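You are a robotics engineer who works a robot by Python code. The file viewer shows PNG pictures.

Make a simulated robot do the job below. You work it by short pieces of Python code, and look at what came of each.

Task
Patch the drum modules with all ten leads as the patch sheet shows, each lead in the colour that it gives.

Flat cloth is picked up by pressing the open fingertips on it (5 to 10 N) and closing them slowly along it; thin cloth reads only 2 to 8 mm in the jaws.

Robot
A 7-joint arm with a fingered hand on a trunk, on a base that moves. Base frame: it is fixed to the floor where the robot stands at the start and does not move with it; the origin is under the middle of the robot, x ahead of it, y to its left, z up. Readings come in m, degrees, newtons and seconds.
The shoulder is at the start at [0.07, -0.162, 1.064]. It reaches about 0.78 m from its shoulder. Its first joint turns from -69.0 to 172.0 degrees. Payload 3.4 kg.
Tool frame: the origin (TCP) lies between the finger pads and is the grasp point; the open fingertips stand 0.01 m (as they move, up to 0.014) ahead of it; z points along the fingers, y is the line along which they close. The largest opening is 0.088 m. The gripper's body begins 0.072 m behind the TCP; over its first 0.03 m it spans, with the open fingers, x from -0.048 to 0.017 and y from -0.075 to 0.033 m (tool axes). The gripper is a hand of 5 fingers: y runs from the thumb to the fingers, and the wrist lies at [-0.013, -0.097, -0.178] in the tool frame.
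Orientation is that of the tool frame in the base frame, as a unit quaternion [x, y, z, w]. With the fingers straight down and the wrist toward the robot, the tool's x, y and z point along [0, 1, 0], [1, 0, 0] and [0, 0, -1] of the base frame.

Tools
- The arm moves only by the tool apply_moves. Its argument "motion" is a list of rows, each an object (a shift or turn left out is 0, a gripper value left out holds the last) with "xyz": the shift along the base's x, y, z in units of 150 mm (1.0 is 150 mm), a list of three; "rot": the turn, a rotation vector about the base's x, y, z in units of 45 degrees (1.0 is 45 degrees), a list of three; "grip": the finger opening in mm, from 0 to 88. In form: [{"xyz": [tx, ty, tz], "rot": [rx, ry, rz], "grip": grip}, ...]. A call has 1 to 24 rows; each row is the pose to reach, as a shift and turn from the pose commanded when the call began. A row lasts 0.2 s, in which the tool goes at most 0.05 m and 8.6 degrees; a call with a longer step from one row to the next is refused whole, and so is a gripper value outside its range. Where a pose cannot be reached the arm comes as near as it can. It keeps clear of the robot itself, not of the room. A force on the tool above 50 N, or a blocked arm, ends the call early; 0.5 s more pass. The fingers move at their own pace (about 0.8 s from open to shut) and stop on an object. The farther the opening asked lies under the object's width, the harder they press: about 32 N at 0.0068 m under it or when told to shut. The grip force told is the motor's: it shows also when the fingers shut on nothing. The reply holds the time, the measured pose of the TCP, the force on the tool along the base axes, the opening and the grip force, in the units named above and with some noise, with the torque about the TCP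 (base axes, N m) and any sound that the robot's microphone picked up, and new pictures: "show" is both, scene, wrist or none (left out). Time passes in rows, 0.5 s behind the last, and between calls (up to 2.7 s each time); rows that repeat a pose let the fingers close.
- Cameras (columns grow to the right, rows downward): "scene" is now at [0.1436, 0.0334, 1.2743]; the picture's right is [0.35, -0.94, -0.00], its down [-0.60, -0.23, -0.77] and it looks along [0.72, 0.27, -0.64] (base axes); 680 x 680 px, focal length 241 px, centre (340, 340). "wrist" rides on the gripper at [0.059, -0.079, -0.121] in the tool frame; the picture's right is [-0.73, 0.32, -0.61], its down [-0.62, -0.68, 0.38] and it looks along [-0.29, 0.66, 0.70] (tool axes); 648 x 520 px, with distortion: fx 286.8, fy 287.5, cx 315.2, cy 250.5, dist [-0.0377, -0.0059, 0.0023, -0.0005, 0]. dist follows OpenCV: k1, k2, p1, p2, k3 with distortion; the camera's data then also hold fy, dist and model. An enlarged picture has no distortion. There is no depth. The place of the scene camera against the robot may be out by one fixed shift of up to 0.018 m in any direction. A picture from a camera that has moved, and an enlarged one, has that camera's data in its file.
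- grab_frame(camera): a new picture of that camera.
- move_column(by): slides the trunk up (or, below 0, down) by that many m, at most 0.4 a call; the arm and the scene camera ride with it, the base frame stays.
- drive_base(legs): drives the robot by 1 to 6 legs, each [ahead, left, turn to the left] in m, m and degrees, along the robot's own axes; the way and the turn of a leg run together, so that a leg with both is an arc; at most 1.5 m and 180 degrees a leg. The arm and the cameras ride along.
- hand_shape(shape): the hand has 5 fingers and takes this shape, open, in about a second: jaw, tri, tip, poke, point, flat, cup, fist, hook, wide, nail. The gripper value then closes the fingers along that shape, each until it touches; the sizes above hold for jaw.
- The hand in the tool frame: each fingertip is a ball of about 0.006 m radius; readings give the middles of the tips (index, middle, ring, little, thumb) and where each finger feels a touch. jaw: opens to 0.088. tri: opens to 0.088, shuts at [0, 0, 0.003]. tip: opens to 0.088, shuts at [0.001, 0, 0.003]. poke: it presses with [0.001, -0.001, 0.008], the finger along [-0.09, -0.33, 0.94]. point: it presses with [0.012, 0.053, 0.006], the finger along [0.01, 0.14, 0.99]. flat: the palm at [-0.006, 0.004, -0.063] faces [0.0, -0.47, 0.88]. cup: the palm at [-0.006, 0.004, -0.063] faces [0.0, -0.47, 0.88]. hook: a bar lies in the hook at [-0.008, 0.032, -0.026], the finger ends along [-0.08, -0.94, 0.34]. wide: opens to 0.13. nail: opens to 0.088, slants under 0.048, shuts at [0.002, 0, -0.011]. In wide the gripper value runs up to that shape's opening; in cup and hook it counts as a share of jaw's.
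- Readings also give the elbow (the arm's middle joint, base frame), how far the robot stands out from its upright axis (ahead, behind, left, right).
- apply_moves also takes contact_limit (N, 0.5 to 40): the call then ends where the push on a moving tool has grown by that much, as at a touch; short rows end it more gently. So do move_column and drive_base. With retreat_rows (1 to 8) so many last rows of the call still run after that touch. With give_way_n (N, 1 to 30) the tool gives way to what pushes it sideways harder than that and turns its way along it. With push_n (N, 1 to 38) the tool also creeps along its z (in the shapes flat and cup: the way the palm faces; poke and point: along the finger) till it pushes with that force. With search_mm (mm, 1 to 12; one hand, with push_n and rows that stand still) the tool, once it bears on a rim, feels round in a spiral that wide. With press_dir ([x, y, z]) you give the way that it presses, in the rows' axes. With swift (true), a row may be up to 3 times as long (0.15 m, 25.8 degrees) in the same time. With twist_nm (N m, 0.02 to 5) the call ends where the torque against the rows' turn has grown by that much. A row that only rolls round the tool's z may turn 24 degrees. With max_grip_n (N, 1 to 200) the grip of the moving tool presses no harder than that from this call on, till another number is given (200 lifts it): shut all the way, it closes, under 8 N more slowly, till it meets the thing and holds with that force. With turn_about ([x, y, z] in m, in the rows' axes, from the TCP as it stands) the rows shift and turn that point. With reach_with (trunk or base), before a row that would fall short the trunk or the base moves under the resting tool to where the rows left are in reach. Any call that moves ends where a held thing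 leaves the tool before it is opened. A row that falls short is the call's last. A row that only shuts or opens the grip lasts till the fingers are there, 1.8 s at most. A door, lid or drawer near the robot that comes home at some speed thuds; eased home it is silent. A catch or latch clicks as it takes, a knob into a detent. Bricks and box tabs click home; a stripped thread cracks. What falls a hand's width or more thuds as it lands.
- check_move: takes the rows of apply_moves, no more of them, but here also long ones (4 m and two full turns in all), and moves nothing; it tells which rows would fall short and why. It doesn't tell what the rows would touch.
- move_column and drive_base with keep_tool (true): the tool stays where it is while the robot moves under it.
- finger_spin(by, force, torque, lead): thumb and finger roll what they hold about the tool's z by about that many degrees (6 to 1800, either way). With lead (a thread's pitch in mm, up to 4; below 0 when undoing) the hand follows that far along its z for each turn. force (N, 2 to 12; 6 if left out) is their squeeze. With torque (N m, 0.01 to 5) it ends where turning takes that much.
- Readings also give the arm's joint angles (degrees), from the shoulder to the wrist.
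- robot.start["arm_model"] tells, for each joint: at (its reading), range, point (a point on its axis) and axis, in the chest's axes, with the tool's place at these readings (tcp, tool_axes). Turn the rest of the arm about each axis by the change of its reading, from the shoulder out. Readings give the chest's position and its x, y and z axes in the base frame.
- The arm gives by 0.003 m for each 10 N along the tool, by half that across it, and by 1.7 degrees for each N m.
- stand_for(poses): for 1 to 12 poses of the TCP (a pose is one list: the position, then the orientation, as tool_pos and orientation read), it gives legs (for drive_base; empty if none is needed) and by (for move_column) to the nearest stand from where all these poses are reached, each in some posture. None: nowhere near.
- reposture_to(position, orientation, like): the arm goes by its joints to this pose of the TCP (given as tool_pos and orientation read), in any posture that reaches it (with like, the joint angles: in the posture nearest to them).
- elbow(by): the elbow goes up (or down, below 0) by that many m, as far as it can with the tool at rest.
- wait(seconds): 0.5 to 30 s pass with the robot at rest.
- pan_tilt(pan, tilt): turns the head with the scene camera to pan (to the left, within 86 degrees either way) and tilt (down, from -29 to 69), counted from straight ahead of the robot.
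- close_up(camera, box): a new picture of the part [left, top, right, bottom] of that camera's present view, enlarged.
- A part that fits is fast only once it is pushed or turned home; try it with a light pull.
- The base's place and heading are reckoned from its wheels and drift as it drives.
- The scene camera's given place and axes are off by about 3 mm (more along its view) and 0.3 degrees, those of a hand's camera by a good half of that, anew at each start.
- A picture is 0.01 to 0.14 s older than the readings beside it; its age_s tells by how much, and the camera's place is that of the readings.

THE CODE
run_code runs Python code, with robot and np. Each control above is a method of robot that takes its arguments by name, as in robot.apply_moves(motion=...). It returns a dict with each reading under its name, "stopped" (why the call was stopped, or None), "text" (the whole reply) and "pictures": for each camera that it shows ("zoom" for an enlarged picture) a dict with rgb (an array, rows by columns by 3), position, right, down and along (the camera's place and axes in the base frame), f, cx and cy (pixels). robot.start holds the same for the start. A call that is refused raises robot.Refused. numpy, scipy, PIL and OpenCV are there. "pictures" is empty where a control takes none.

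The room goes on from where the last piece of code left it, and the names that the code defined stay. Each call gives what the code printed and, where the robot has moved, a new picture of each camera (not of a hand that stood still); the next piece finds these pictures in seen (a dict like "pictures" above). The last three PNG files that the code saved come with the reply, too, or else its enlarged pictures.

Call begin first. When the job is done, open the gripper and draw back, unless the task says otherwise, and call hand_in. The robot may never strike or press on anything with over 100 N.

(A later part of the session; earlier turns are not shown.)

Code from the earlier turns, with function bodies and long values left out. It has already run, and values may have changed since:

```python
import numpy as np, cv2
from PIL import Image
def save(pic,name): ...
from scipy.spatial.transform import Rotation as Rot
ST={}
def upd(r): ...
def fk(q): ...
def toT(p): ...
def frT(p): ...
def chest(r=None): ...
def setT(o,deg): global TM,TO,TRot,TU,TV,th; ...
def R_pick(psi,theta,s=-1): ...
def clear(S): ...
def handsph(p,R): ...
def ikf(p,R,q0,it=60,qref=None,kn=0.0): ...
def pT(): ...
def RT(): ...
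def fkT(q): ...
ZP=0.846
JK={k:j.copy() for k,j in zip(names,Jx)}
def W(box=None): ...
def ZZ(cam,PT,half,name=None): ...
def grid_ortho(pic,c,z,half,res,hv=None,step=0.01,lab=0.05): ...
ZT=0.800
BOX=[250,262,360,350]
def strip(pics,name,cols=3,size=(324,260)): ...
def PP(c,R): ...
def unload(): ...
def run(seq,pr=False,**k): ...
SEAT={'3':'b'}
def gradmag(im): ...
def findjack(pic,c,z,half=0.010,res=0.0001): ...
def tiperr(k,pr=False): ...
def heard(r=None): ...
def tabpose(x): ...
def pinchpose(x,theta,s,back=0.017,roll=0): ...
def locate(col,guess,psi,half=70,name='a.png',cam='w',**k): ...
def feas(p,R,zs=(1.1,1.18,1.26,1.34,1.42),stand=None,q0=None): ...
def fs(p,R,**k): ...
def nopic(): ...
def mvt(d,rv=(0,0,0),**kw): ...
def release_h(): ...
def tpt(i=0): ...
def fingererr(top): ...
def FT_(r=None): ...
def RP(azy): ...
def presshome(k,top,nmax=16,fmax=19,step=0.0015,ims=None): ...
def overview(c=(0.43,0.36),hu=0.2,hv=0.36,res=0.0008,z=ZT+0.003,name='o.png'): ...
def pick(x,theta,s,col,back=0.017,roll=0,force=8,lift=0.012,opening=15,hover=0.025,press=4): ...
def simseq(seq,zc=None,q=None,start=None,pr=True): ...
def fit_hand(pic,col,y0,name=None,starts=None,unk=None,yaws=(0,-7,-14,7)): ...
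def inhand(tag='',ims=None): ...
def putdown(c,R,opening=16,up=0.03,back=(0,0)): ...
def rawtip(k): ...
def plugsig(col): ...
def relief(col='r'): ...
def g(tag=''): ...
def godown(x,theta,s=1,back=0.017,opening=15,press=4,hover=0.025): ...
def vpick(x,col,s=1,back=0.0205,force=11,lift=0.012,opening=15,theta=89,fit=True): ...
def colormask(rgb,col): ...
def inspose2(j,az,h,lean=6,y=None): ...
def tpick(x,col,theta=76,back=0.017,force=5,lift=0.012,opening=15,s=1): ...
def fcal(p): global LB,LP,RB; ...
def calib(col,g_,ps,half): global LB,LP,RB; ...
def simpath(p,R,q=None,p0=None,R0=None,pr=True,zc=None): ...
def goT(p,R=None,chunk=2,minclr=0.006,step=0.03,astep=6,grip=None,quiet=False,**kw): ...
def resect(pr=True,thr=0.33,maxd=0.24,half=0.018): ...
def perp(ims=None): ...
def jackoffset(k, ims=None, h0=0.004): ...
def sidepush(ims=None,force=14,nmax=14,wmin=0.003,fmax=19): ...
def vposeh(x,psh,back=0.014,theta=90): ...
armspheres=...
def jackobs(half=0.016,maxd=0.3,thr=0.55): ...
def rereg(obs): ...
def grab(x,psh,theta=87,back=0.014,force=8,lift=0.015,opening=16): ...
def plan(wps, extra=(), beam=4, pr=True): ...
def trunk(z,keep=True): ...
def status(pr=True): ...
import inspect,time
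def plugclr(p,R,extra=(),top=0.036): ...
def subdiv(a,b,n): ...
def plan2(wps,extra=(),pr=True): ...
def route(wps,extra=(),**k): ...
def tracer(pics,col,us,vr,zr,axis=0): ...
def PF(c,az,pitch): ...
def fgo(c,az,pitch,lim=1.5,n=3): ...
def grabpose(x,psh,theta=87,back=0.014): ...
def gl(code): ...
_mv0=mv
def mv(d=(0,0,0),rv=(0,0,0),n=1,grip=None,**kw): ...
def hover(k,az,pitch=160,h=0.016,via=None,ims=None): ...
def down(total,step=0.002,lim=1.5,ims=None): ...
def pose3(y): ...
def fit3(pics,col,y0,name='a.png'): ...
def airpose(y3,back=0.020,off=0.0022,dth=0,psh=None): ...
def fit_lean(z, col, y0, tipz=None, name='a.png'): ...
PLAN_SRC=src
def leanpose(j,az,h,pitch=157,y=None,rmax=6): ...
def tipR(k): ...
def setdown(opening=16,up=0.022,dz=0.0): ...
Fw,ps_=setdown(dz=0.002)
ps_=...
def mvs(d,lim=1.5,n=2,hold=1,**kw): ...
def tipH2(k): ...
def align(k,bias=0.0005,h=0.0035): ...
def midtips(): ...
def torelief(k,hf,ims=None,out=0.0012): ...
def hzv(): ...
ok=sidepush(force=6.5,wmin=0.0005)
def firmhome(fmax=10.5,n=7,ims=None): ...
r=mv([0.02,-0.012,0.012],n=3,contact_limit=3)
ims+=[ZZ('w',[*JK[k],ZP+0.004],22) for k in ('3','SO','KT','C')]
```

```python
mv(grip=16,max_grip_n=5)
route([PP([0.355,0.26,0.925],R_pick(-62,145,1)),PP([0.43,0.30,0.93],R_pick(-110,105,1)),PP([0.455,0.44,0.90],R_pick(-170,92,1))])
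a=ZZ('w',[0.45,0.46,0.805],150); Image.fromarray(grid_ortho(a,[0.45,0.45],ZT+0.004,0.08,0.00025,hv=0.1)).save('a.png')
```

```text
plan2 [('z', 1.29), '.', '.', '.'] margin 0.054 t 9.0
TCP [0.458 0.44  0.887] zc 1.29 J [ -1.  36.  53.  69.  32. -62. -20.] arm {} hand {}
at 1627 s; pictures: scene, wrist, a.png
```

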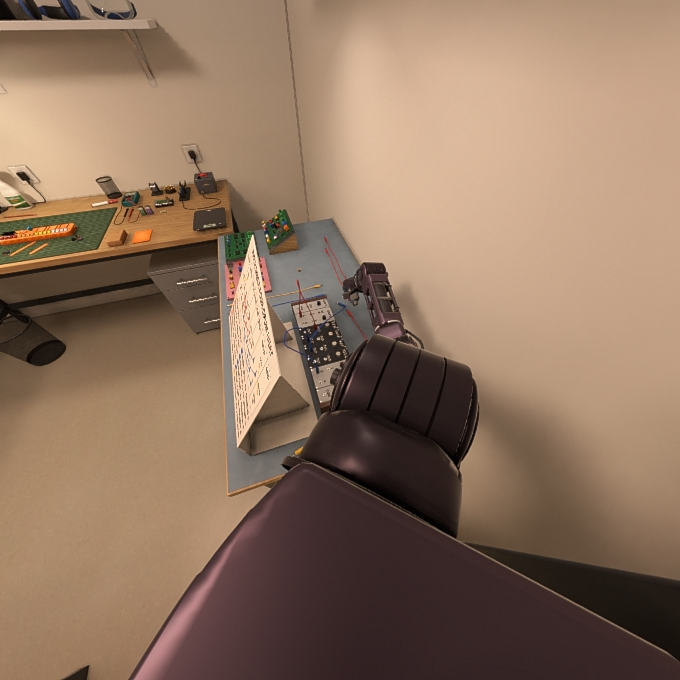

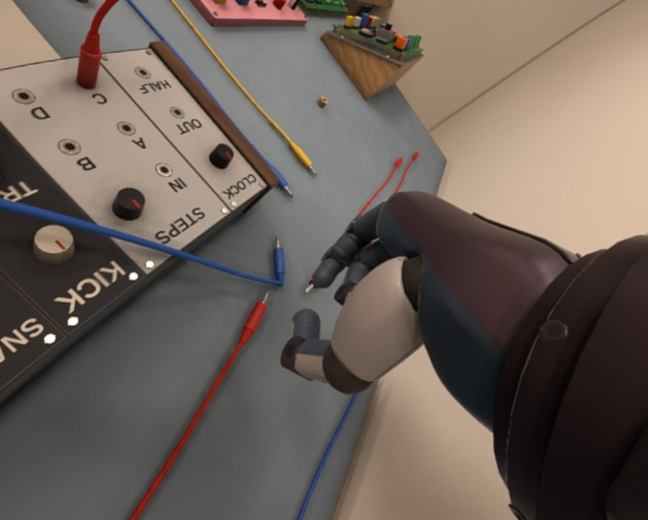

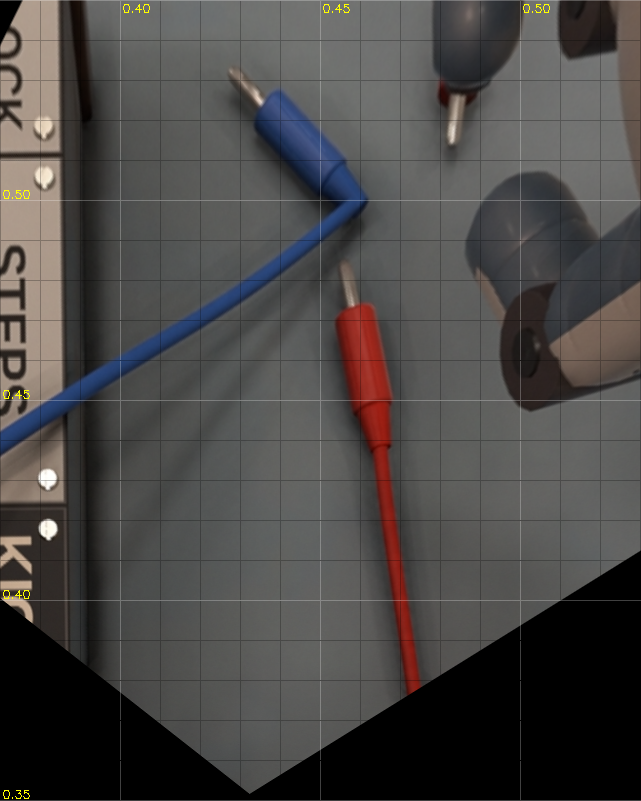

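```python
x=np.array([0.437,0.523,132.]); pp,Rp=grabpose(x,138,88)
route([PP([0.46,0.46,0.89],R_pick(165,90,1)),(pp+[0.004,-0.012,0.05],Rp)],extra=[(pp-[0,0,0.004],Rp)])
x,qv=locate('b',x[:2],x[2],half=60)
```

```text
plan2 ['.', ('z', 1.15), '.'] margin 0.062 t 10.8
TCP [0.451 0.501 0.844] zc 1.15 J [  9.  59.  18.  65.  19. -78.  60.] arm {} hand {}
plug [  0.4384   0.5213 133.0471] fit 0.92 164
at 1635 s; pictures: scene, wrist, a.png
```

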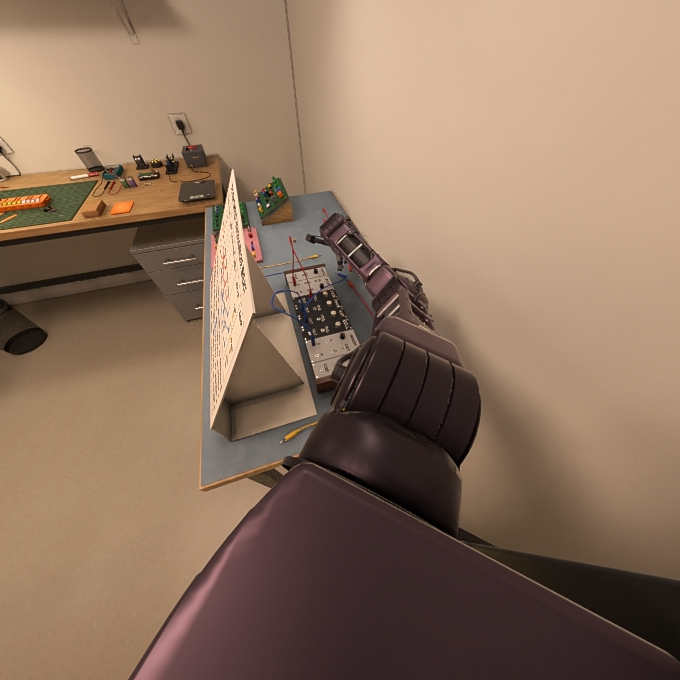

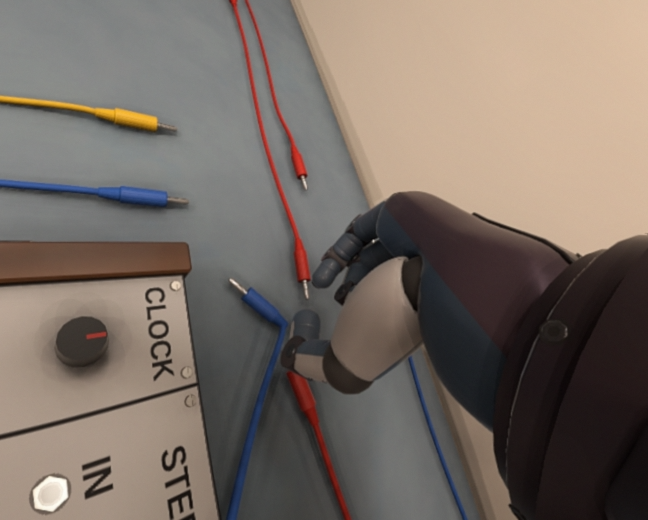

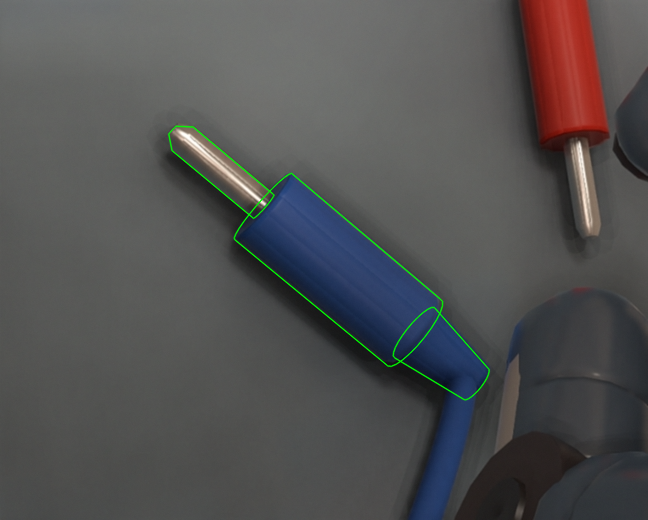

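```python
grab(x,135,theta=88,back=0.012,force=7); ST['col']='b'; ims=[]
route([PP([0.452,0.42,0.83],R_pick(125,88,1)),PP([0.45,0.30,0.825],R_pick(108,88,1))],step=0.02); g(''); inhand('',ims); ims.append(W()); strip(ims,'a.png',cols=2,size=(486,390))
```

```text
TCP [0.448 0.512 0.822] zc 1.15 J [ 15.  57.  14.  58.  15. -74.  62.] arm {} hand {}
down: err mm [ 0.4 -0.  -0.7] F [-1.0, -0.4, 3.4]
lift w 5.2 N 7.2 Fz -1.2 tips [  2.3   7.4 -10.4] [  4.4 -10.4 -11.9] t [  2.3   4.6 -10.7] [ 3.1 -5.6 -9.3]
plan2 [('z', 1.22), '.', ('z', 1.36), '.'] margin 0.078 t 3.2
TCP [0.452 0.298 0.814] zc 1.36 J [-14.  33.  13.  73.  -1. -77. 110.] arm {} hand {'table': 0.018}
 w 4.8 N 7.4 Fz -0.6 tips [  2.3   7.4 -10.4] [  4.4 -10.4 -11.9] t [ 3.   3.8 -9.2] [  3.   -4.9 -10.6]
 hand [-89.8  -3.2  13.1  -3.5  -0.5] q 159 grip 0.0048 7.4
at 1655 s; pictures: scene, wrist, pick.png, a.png
```

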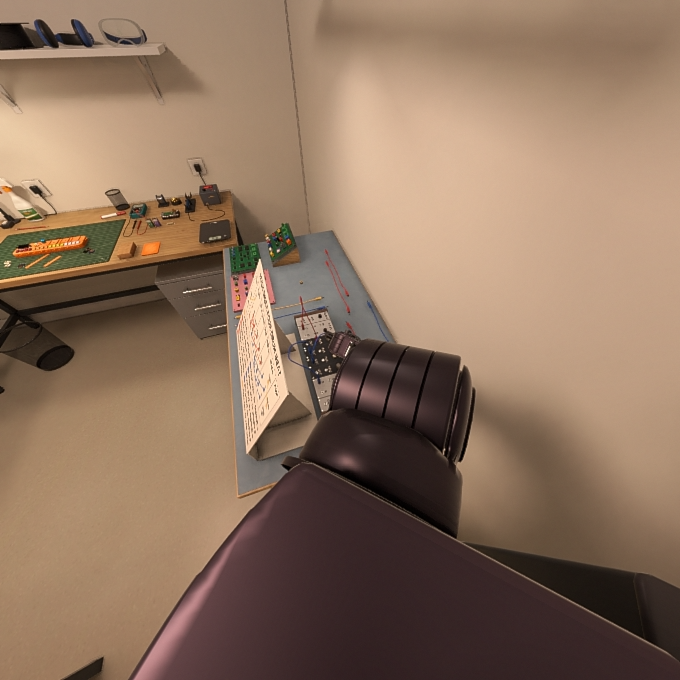

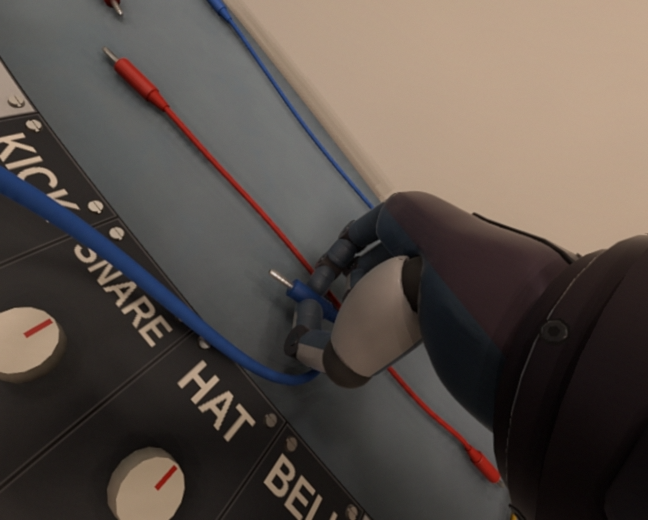

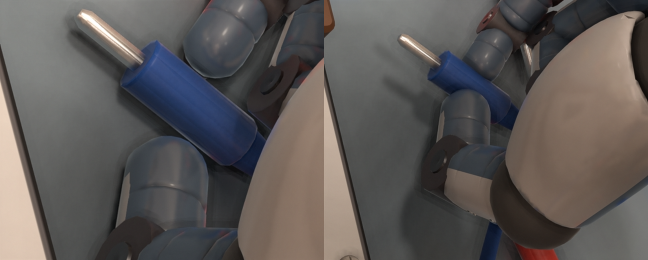

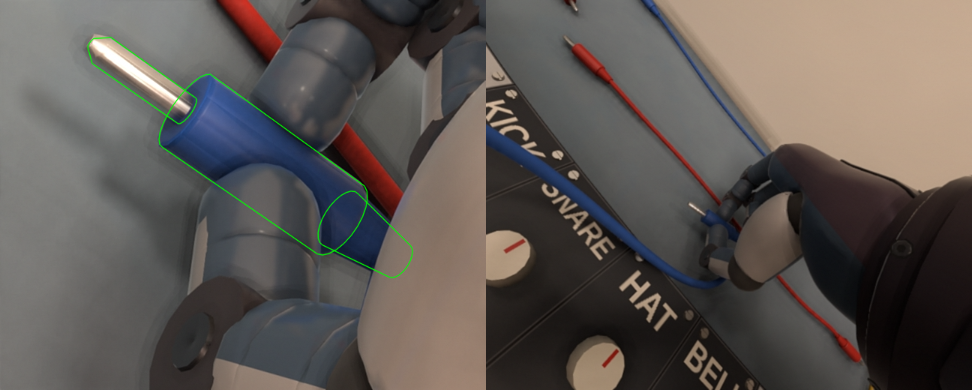

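```python
route([PP([0.45,0.28,0.822],R_pick(82,88,1))],step=0.02); g('')
Fw,ps_=setdown(up=0.03)
x,qv=locate('b',Fw,ps_,half=60)
```

```text
plan2 [('z', 1.43), '.'] margin 0.085 t 0.9
TCP [0.451 0.279 0.809] zc 1.43 J [  8.  28.  13.  32.  -7. -68. 127.] arm {} hand {'table': 0.013, 'case': 0.018}
 w 4.7 N 7.1 Fz -1.4 tips [  2.3   7.4 -10.4] [  4.4 -10.4 -11.9] t [ 2.8  4.4 -9.3] [ 3.6 -5.6 -9.3]
no plan at waypoint 0 ["[0.452 0.28  0.831] [ 25.  31.   8.   2. -11. -55. 128.] err 0.0177 arm {'sheet': 0.052} hand {'case': 0.02}"]
no plan at waypoint 0 ["[0.452 0.28  0.831] [ 25.  31.   8.   2. -11. -55. 128.] err 0.0177 arm {'sheet': 0.052} hand {'case': 0.02}"]
Traceback (most recent call last):
  File "code292", line 2, in <module>
    Fw,ps_=setdown(up=0.03)
           ~~~~~~~^^^^^^^^^
  File "code279", line 4, in setdown
    r=mv(grip=opening,n=2,max_grip_n=5); r=mv([0,0,0.010],n=2); route([(pT()+[0,0,up],RT())])
                                                                ~~~~~^^^^^^^^^^^^^^^^^^^^^^^^
  File "code227", line 27, in route
    if seq is None: raise RuntimeError('no plan')
                    ^^^^^^^^^^^^^^^^^^^^^^^^^^^^^
RuntimeError: no plan
at 1663 s; pictures: scene, wrist
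```

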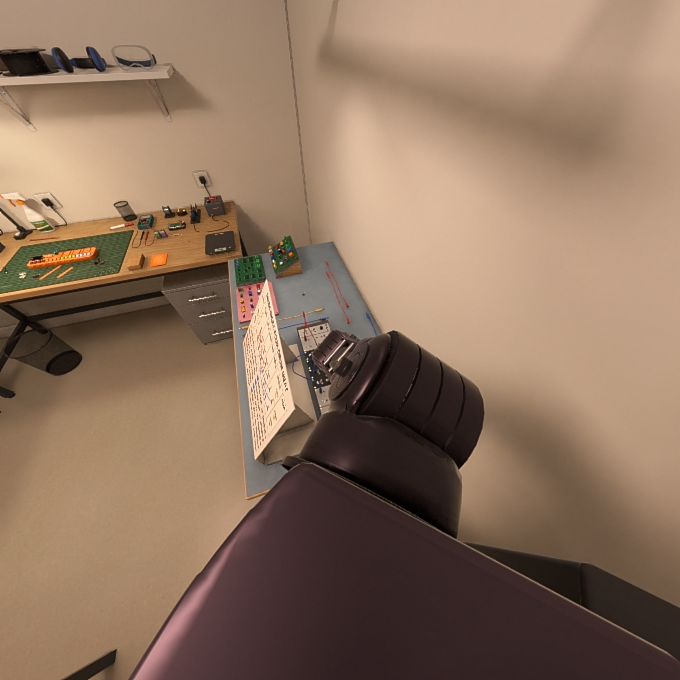

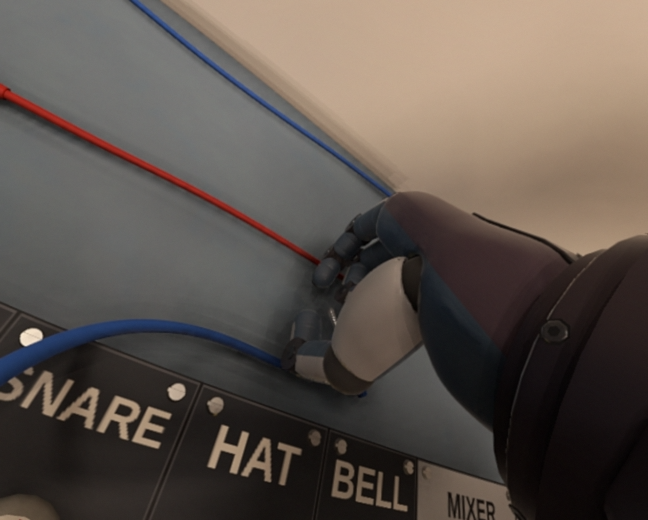

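```python
PLAN_SRC=PLAN_SRC.replace("min(jm,10)*0.0007-max(0,35-q2[3])*0.0005","min(jm,10)*0.0003-max(0,45-q2[3])*0.0005").replace("if not new: print('no plan at waypoint',i,ST['bad']); return None","if not new:\n            if pr: print('no plan at waypoint',i,ST['bad'])\n            return None"); exec(PLAN_SRC)
status(); r=mv([0,0,0.03],n=3); status(); trunk(1.36); status()
route([PP([0.455,0.27,0.875],R_pick(130,90,1))]); nopic()
```

```text
TCP [0.452 0.28  0.801] zc 1.43 J [ 23.  30.   8.   2. -11. -51. 130.] arm {'sheet': 0.049} hand {'table': 0.005, 'case': 0.017}
TCP [0.451 0.28  0.803] zc 1.43 J [ 24.  30.   8.   1. -11. -51. 130.] arm {'sheet': 0.048} hand {'table': 0.007, 'case': 0.016}
Traceback (most recent call last):
  File "code293", line 2, in <module>
    status(); r=mv([0,0,0.03],n=3); status(); trunk(1.36); status()
                                              ~~~~~^^^^^^
  File "code203", line 34, in trunk
    cl=clear(armspheres(np.array([toT(x) for x in fk(q)[2]@C.T+c2]))); assert e<0.002 and min(cl.values())>0.02,(t,e,cl)
                                                                              ^^^^^^^^^^^^^^^^^^^^^^^^^^^^^^^^^
AssertionError: (np.float64(0.2), np.float64(0.00868612184586071), {'wall': 0.226, 'table': 0.14, 'case': 0.094, 'sheet': 0.032, 'lamp': 0.213})
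at 1668 s; pictures: scene, wrist
```

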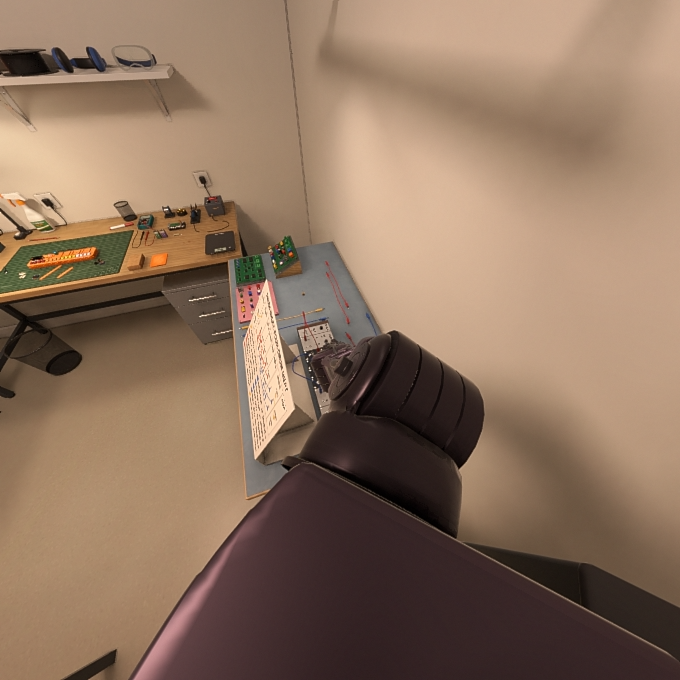

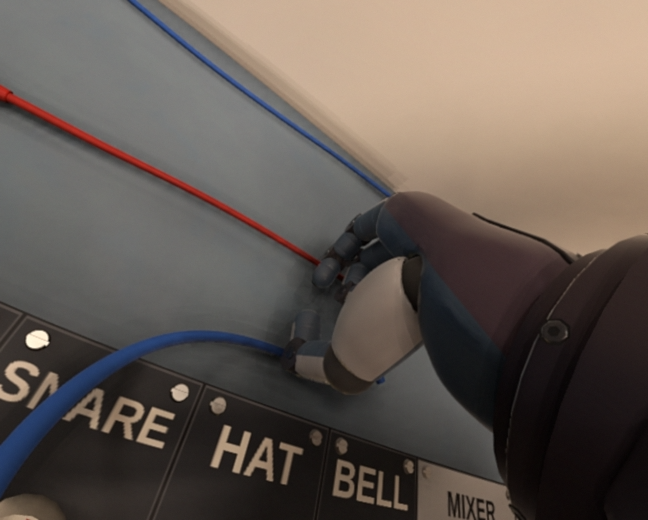

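```python
print(ST['r']['text'][-900:])
print(robot.check_move(motion=[{'xyz':[0,0,0.2]}])['text'])
```

```text
clock: 1667.7
tool_pos: [0.8027, 0.2046, 0.8027]
orientation: [0.722, 0.692, 0.013, -0.012]
force: [-0.2, 0.2, 0.0]
wrist_torque: [-0.01, 0.01, -0.03]
grip_width: 0.0172
grasp_force: 0.1
shape: nail
fingertips: [[0.0026, 0.0139, -0.0105], [-0.0069, -0.0034, -0.0395], [-0.0214, -0.0055, -0.0463], [-0.0299, -0.0066, -0.0517], [0.0009, -0.0146, -0.0117]]
joint angles: [23.8, 30.6, -56.9, 1.7, 52.7, -50.8, 131.5]
elbow: [0.678, 0.0227, 1.1831]
trunk travel left (down, up): [-0.918, 0.022]
robot x, y, heading: [0.6536, -0.3335, 143.1]
stands out: [0.331, 0.261, 0.261, 0.553]
chest position: [0.657, -0.3306, 1.431]
chest axes: [[-0.8011, 0.5985, -0.0001], [-0.5985, -0.8011, 0.0021], [0.0012, 0.0017, 1.0]]
head pan, tilt: [-64.9, 53.3]
stops so far: 1, the hardest at 54 N
would fall short: row 1 (row 1: joint 4 at its end (1 is at the shoulder); short by 0.03 m and 0.0 degrees; another posture of the arm reaches the last pose; with reach_with the robot looks for a place from which the rows are in reach)
fingertips at the last pose, as now bent (base frame): [[0.817, 0.205, 0.844], [0.799, 0.195, 0.873], [0.796, 0.181, 0.88], [0.794, 0.172, 0.884], [0.788, 0.205, 0.845]]
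at 1670 s; pictures: scene, wrist
```

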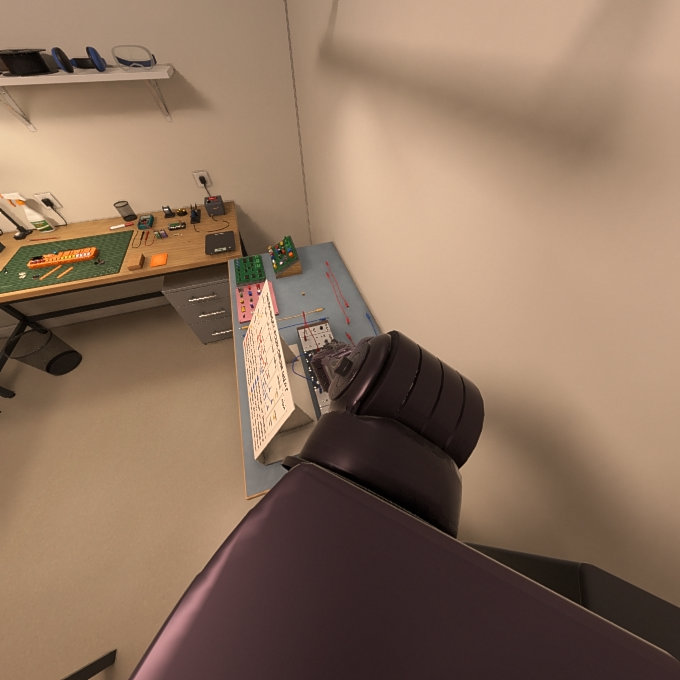

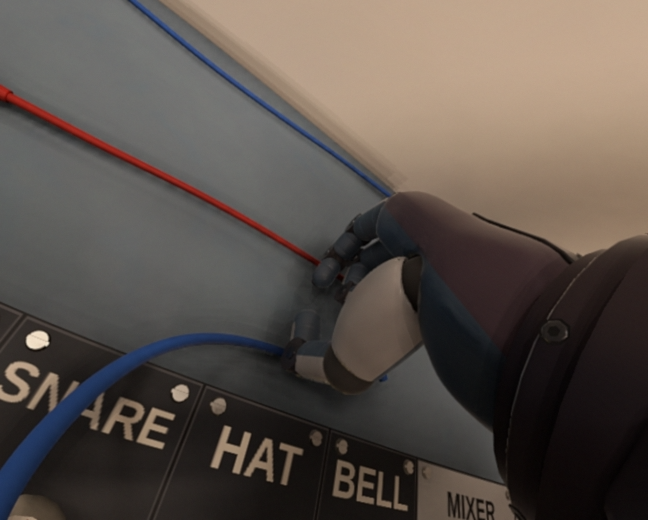

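```python
r=upd(robot.move_column(by=0.018)); status()
pts=fkT(ST['r']['joint angles'])[2]; rad=pts[5]-pts[1]; rad/=np.linalg.norm(rad); d=np.array([0.02,0.075,0.06]); d-=rad*(d@rad); print(rad,d)
for i in range(3):
    r=_mv0(d/3-rad*0.0005,n=2,contact_limit=3); status(); print(r['stopped'])
    if r['stopped']: break
```

```text
TCP [0.451 0.281 0.821] zc 1.45 J [ 24.  31. -62.   2.  58. -51. 131.] arm {'sheet': 0.041} hand {'case': 0.018}
[ 0.0748  0.6088 -0.7898] [0.02   0.0751 0.0598]
TCP [0.458 0.305 0.84 ] zc 1.45 J [ 26.  34. -61.   2.  58. -53. 128.] arm {'sheet': 0.049} hand {}
None
TCP [0.464 0.328 0.86 ] zc 1.45 J [ 26.  39. -64.  10.  60. -56. 130.] arm {} hand {}
None
TCP [0.463 0.328 0.86 ] zc 1.45 J [ 26.  39. -64.  10.  60. -56. 130.] arm {} hand {}
None
at 1675 s; pictures: scene, wrist
```

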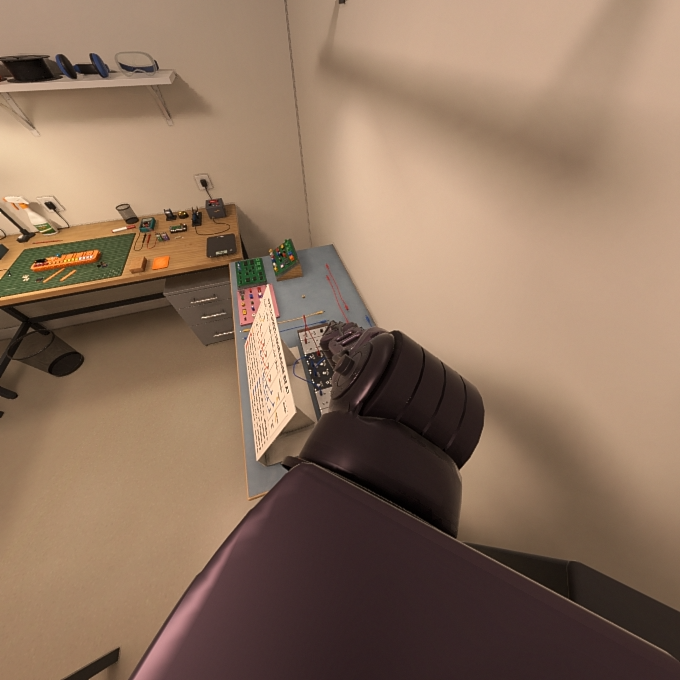

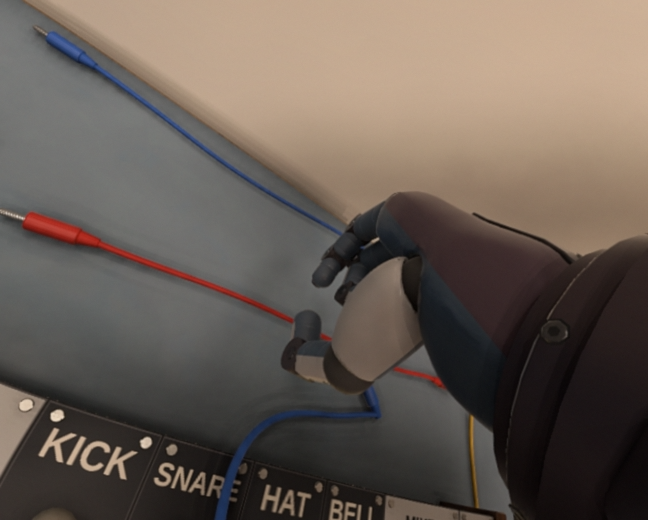

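```python
def repost(p,R,q0,do=True,minc=0.02):
    C,c=chest(); q,e,ea=ikf(C.T@(frT(p)-c),C.T@(TRot*R).as_matrix(),q0); qn=np.array(ST['r']['joint angles']); print('target',q.round(),e)
    wa={};wh={}
    for t in np.linspace(0,1,13):
        P_,R_,pts,_=fk(qn+(q-qn)*t); cl=clear(armspheres(toT(pts@C.T+c))); ch=clear(handsph(toT(C@P_+c),TRot.inv()*Rot.from_matrix(C@R_)))
        for k in cl: wa[k]=min(wa.get(k,9),cl[k]); wh[k]=min(wh.get(k,9),ch[k])
    print(wa,wh)
    if do and e<0.001 and min(wa.values())>minc and min(wh.values())>minc:
        r=upd(robot.reposture_to(position=frT(p).tolist(),orientation=(TRot*R).as_quat().tolist(),like=q.tolist())); status(); print(r['stopped'])
repost(pT()+[0,-0.005,0.035],RT(),np.array([5,33,10,45,-5,-70,125.]))
```

```text
target [  4.  34.  13.  48.   0. -81. 122.] 5.048815501869512e-10
{'wall': 0.148, 'table': 0.186, 'case': 0.14, 'sheet': 0.072, 'lamp': 0.181} {'wall': 0.105, 'table': 0.038, 'case': -0.003, 'sheet': 0.07, 'lamp': 0.572}
at 1675 s; pictures: none, as the robot has not moved
```

```python
print(robot.check_move(motion=[{'xyz':[0,0,0.05]},{'xyz':[0,0,0.1]},{'xyz':[0,0,0.2]}])['text'][:400])
q_=np.array(ST['r']['joint angles']); print([ (j,round(np.linalg.norm(fk(np.r_[q_[:3],j,q_[4:]])[2][5]-fk(q_)[2][1]),4)) for j in (0,5,10,15,20,25,30)])
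repost(pT()+[0,-0.005,0.035],RT(),q_+[0,5,0,35,0,-15,0],do=False)
```

```text
every row is in reach
fingertips at the last pose, as now bent (base frame): [[0.824, 0.254, 0.903], [0.807, 0.245, 0.932], [0.803, 0.231, 0.939], [0.802, 0.221, 0.943], [0.795, 0.254, 0.905]]
[(0, np.float64(0.5699)), (5, np.float64(0.5718)), (10, np.float64(0.5727)), (15, np.float64(0.5725)), (20, np.float64(0.5712)), (25, np.float64(0.5688)), (30, np.float64(0.5654))]
target [ 18.  57. -63.  48.  57. -67. 148.] 1.5198667233339795e-09
{'wall': 0.125, 'table': 0.206, 'case': 0.16, 'sheet': 0.072, 'lamp': 0.181} {'wall': 0.105, 'table': 0.066, 'case': 0.042, 'sheet': 0.106, 'lamp': 0.572}
at 1678 s; pictures: scene, wrist
```

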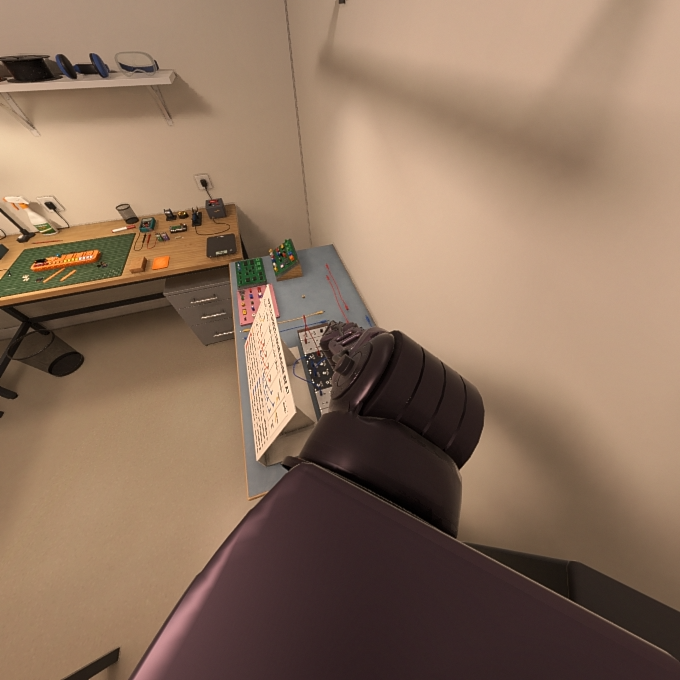

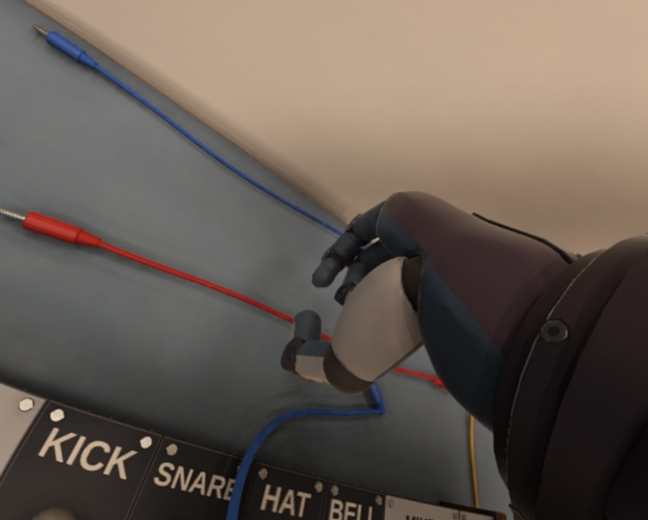

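```python
r=_mv0([0,0,0.022],n=4,contact_limit=4); status()
for i in range(3):
    if ST['r']['joint angles'][2]>-12: break
    r=upd(robot.elbow(by=-0.03)); status()
q_=np.array(ST['r']['joint angles'])
R_=R_pick(135,90,1); repost(PP([0.46,0.30,0.91],R_)[0],R_,np.array([0,30,25,55,10,-70,60.]),do=False)
```

```text
TCP [0.463 0.327 0.883] zc 1.45 J [ 21.  53. -65.  40.  58. -65. 145.] arm {} hand {}
TCP [0.463 0.327 0.884] zc 1.45 J [ 10.  46. -27.  40.  32. -73. 136.] arm {} hand {}
TCP [0.463 0.328 0.884] zc 1.45 J [  8.  36.   7.  40.   4. -77. 124.] arm {} hand {}
target [-19.  24.  28.  76.  -7. -58.  76.] 3.1421308092103e-10
{'wall': 0.098, 'table': 0.224, 'case': 0.178, 'sheet': 0.107, 'lamp': 0.181} {'wall': 0.101, 'table': 0.074, 'case': 0.042, 'sheet': 0.106, 'lamp': 0.568}
at 1684 s; pictures: scene, wrist
```

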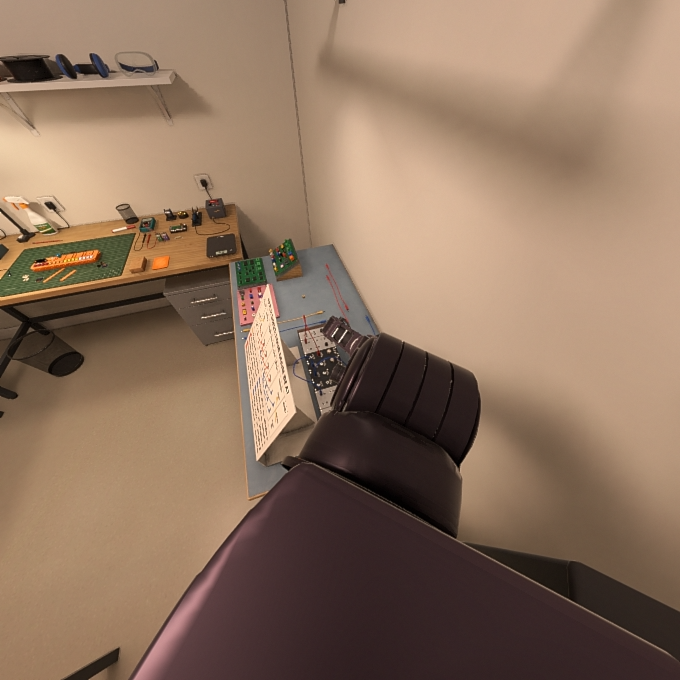

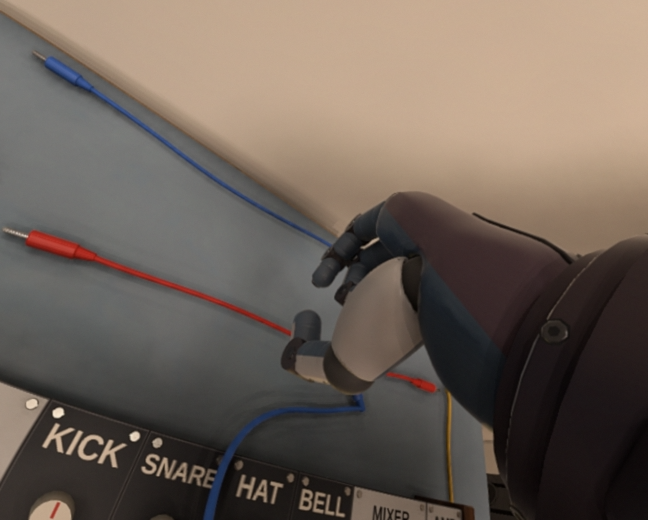

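```python
src=inspect.getsource(simseq).replace("good=e<0.002 and min(wa.values())>MINC","good=q[3]>21 and e<0.002 and min(wa.values())>MINC"); exec(src); SIMSEQ_SRC=src
run([PP([0.46,0.30,0.905],R_pick(135,90,1)),('z',1.36),PP([0.465,0.29,0.885],R_pick(-150,92,1))])
a=ZZ('w',[0.44,0.26,0.805],130); Image.fromarray(grid_ortho(a,[0.44,0.26],ZT+0.004,0.07,0.00025,hv=0.07)).save('a.png')
```

```text
z 1.36 [-31.  35.  26.  97.   5. -74.  84.] err 0.0000 {'wall': 0.033}
Traceback (most recent call last):
  File "code299", line 2, in <module>
    run([PP([0.46,0.30,0.905],R_pick(135,90,1)),('z',1.36),PP([0.465,0.29,0.885],R_pick(-150,92,1))])
    ~~~^^^^^^^^^^^^^^^^^^^^^^^^^^^^^^^^^^^^^^^^^^^^^^^^^^^^^^^^^^^^^^^^^^^^^^^^^^^^^^^^^^^^^^^^^^^^^^
  File "code112", line 24, in run
    if not simseq(seq,pr=pr): raise RuntimeError('path check failed')
                              ^^^^^^^^^^^^^^^^^^^^^^^^^^^^^^^^^^^^^^^
RuntimeError: path check failed
at 1684 s; pictures: none, as the robot has not moved
```

```python
route([PP([0.455,0.31,0.895],R_pick(150,90,1)),PP([0.46,0.29,0.885],R_pick(-150,92,1))])
a=ZZ('w',[0.44,0.26,0.805],130); Image.fromarray(grid_ortho(a,[0.44,0.26],ZT+0.004,0.07,0.00025,hv=0.07)).save('a.png')
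```

```text
plan2 ['.', '.'] margin 0.055 t 3.7
TCP [0.461 0.291 0.874] zc 1.45 J [-19.  25.  44.  58.  70. -39. -63.] arm {} hand {}
at 1699 s; pictures: scene, wrist, a.png
```

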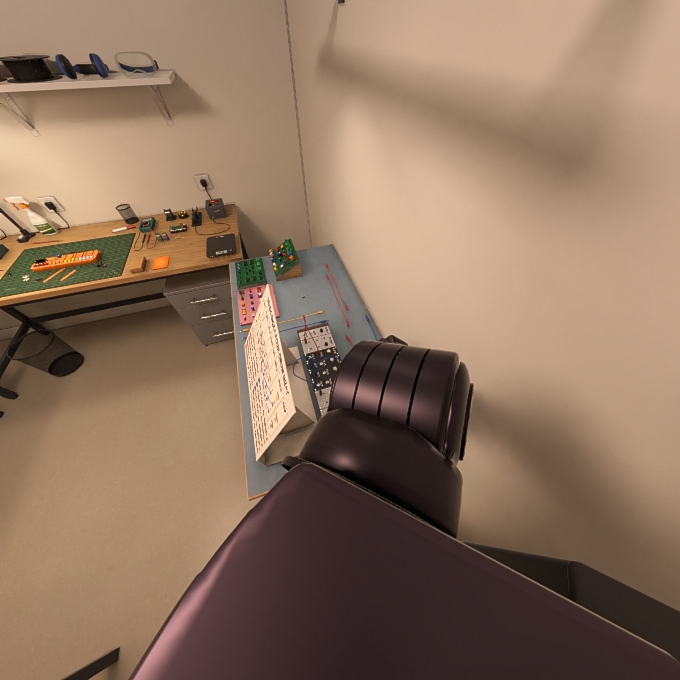

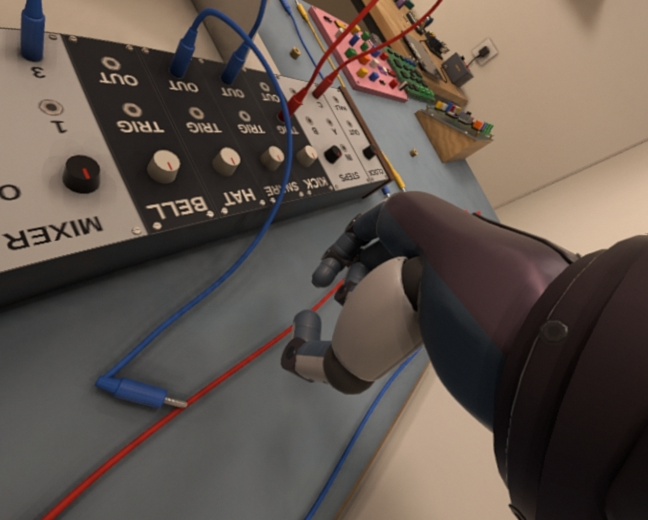

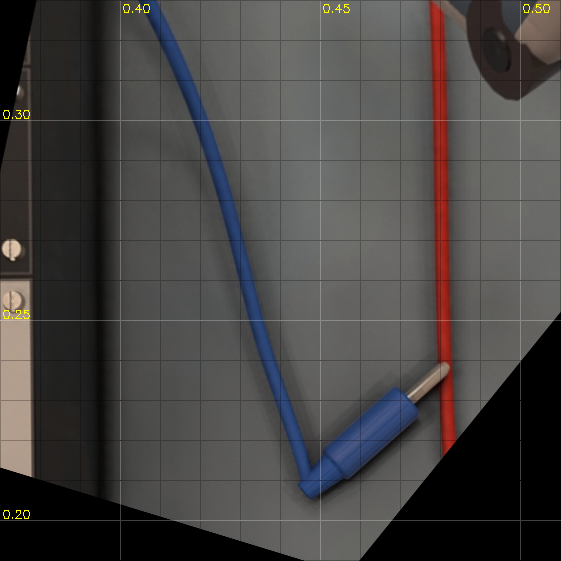

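```python
x=np.array([0.472,0.229,40.]); pp,Rp=grabpose(x,-140,89,back=0.012)
route([(pp+[0.006,0.006,0.045],Rp)],extra=[(pp-[0,0,0.004],Rp)])
x,qv=locate('b',x[:2],x[2],half=60)
print(x)
```

```text
plan2 [('z', 1.38), '.'] margin 0.037 t 0.9
TCP [0.468 0.23  0.84 ] zc 1.38 J [ -5.   9.  87.  73.  43. -78. -86.] arm {'wall': 0.038} hand {}
plug [ 0.4707  0.2294 41.7645] fit 0.95 216
[ 0.4707  0.2294 41.7645]
at 1704 s; pictures: scene, wrist, a.png
```

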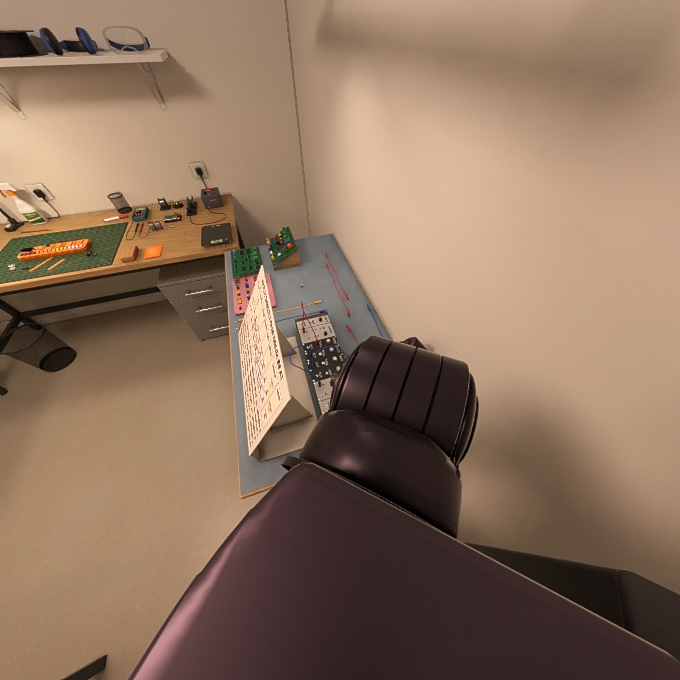

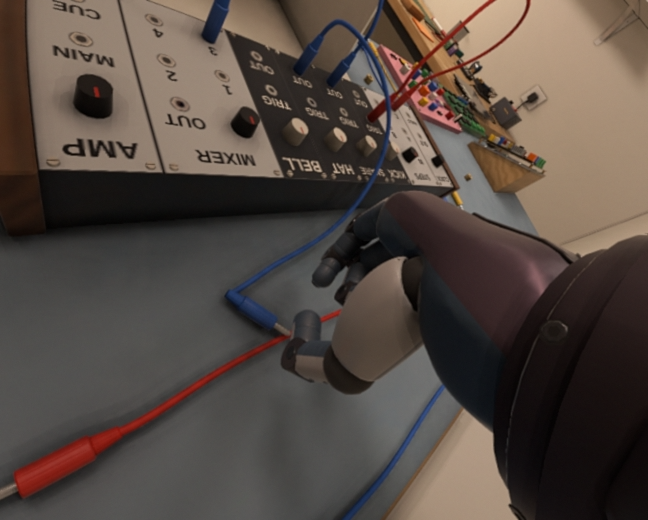

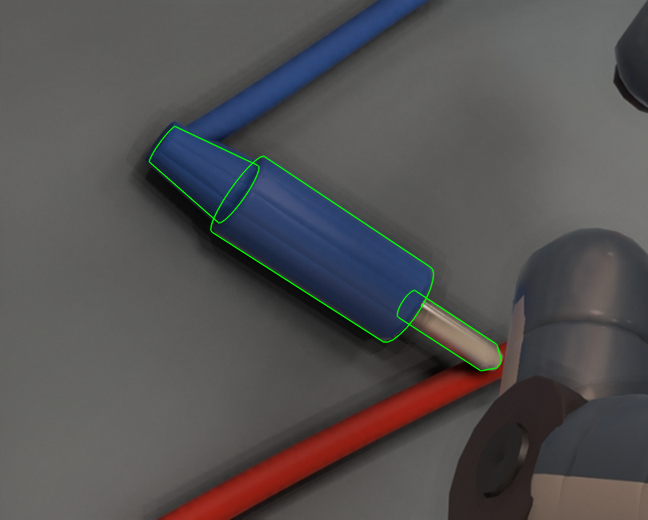

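```python
grab(x,-138,theta=89,back=0.012,force=7); ST['col']='b'
route([PP([0.468,0.205,0.822],R_pick(175,89,1)),PP([0.455,0.19,0.822],R_pick(125,89,1)),PP([0.447,0.188,0.82],R_pick(90,89,1))],extra=[PP([0.447,0.188,0.80],R_pick(90,89,1))],step=0.02); g('')
save(W(),'a.png')
```

```text
TCP [0.465 0.223 0.82 ] zc 1.38 J [ -6.   9.  84.  69.  45. -75. -89.] arm {'wall': 0.041} hand {}
down: err mm [-1.3  0.6  0. ] F [-0.2, -0.7, 3.9]
lift w 4.9 N 7.3 Fz 0.0 tips [  3.3   6.4 -11.4] [  2.3 -11.  -11.3] t [ 3.6  3.3 -9.6] [ 1.9 -5.6 -9.9]
plan2 ['.', '.', '.'] margin 0.048 t 4.7
TCP [0.447 0.187 0.81 ] zc 1.38 J [-11.   2.  43.  84. -28. -81. 101.] arm {} hand {'table': 0.015, 'case': 0.013}
 w 4.9 N 7.2 Fz 0.1 tips [  3.3   6.4 -11.4] [  1.7 -11.2 -10.3] t [  3.7   2.5 -10. ] [  2.4  -6.6 -11.6]
at 1723 s; pictures: scene, wrist, pick.png, a.png
```

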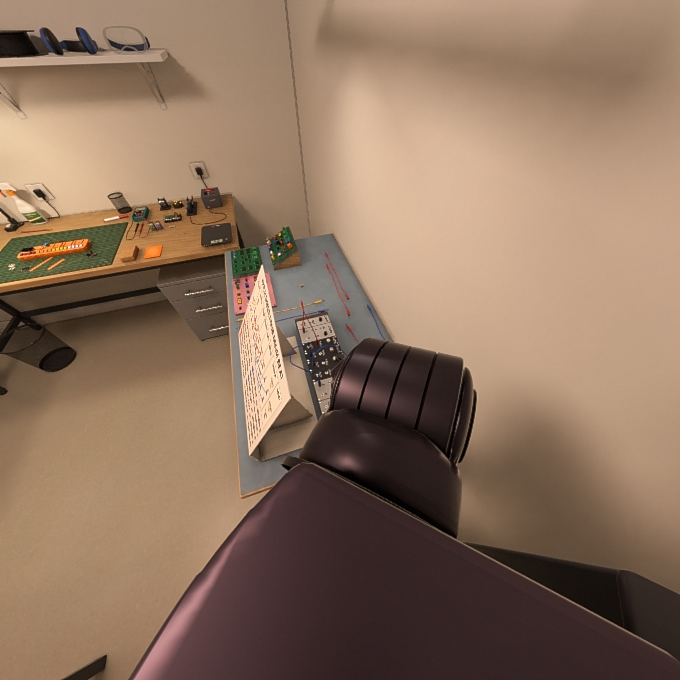

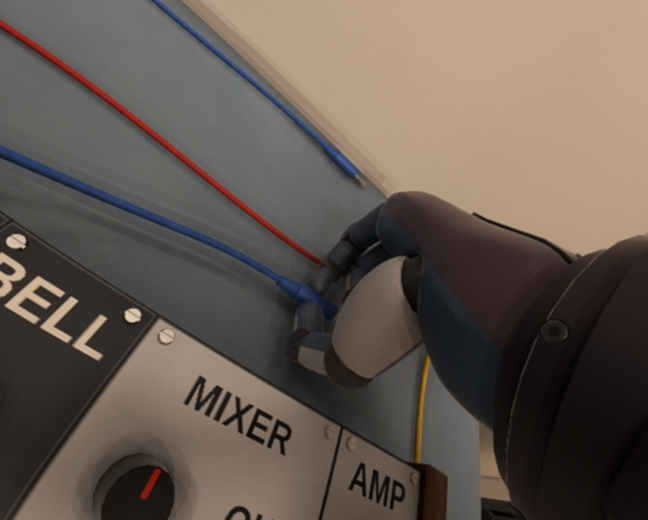

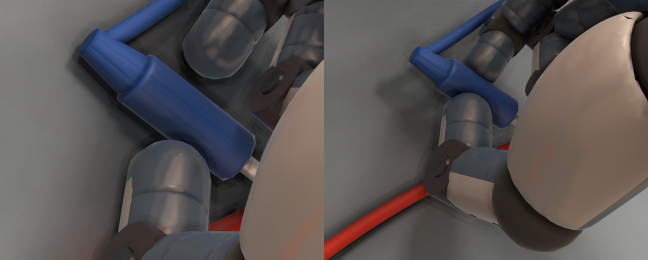

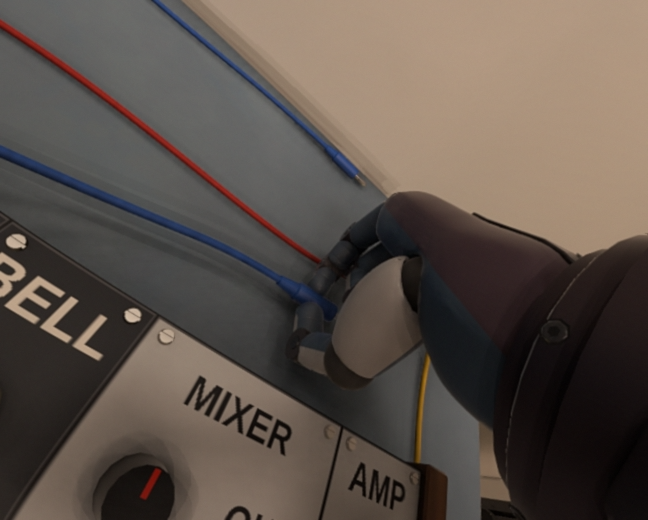

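```python
Fw,ps_=setdown(up=0.035); print(Fw,ps_)
route([PP([0.455,0.20,0.865],R_pick(170,90,1)),PP([0.448,0.195,0.852],R_pick(-98,88,1))],extra=[PP([0.447,0.19,0.80],R_pick(-95,82,1))])
x,qv=locate('b',Fw,ps_,half=55)
```

```text
plan2 ['.'] margin 0.071 t 0.2
TCP [0.447 0.186 0.839] zc 1.38 J [ -6.  -5.  54.  92. -35. -81.  88.] arm {} hand {'case': 0.017}
[0.447  0.1776] -90.32828693379565
plan2 ['.', '.'] margin 0.036 t 4.8
TCP [0.449 0.198 0.842] zc 1.38 J [ -25.   25.   50.   66.   75.  -78. -103.] arm {'wall': 0.036} hand {}
plug [  0.4467   0.1774 -79.6355] fit 0.91 207
at 1751 s; pictures: scene, wrist, a.png
```

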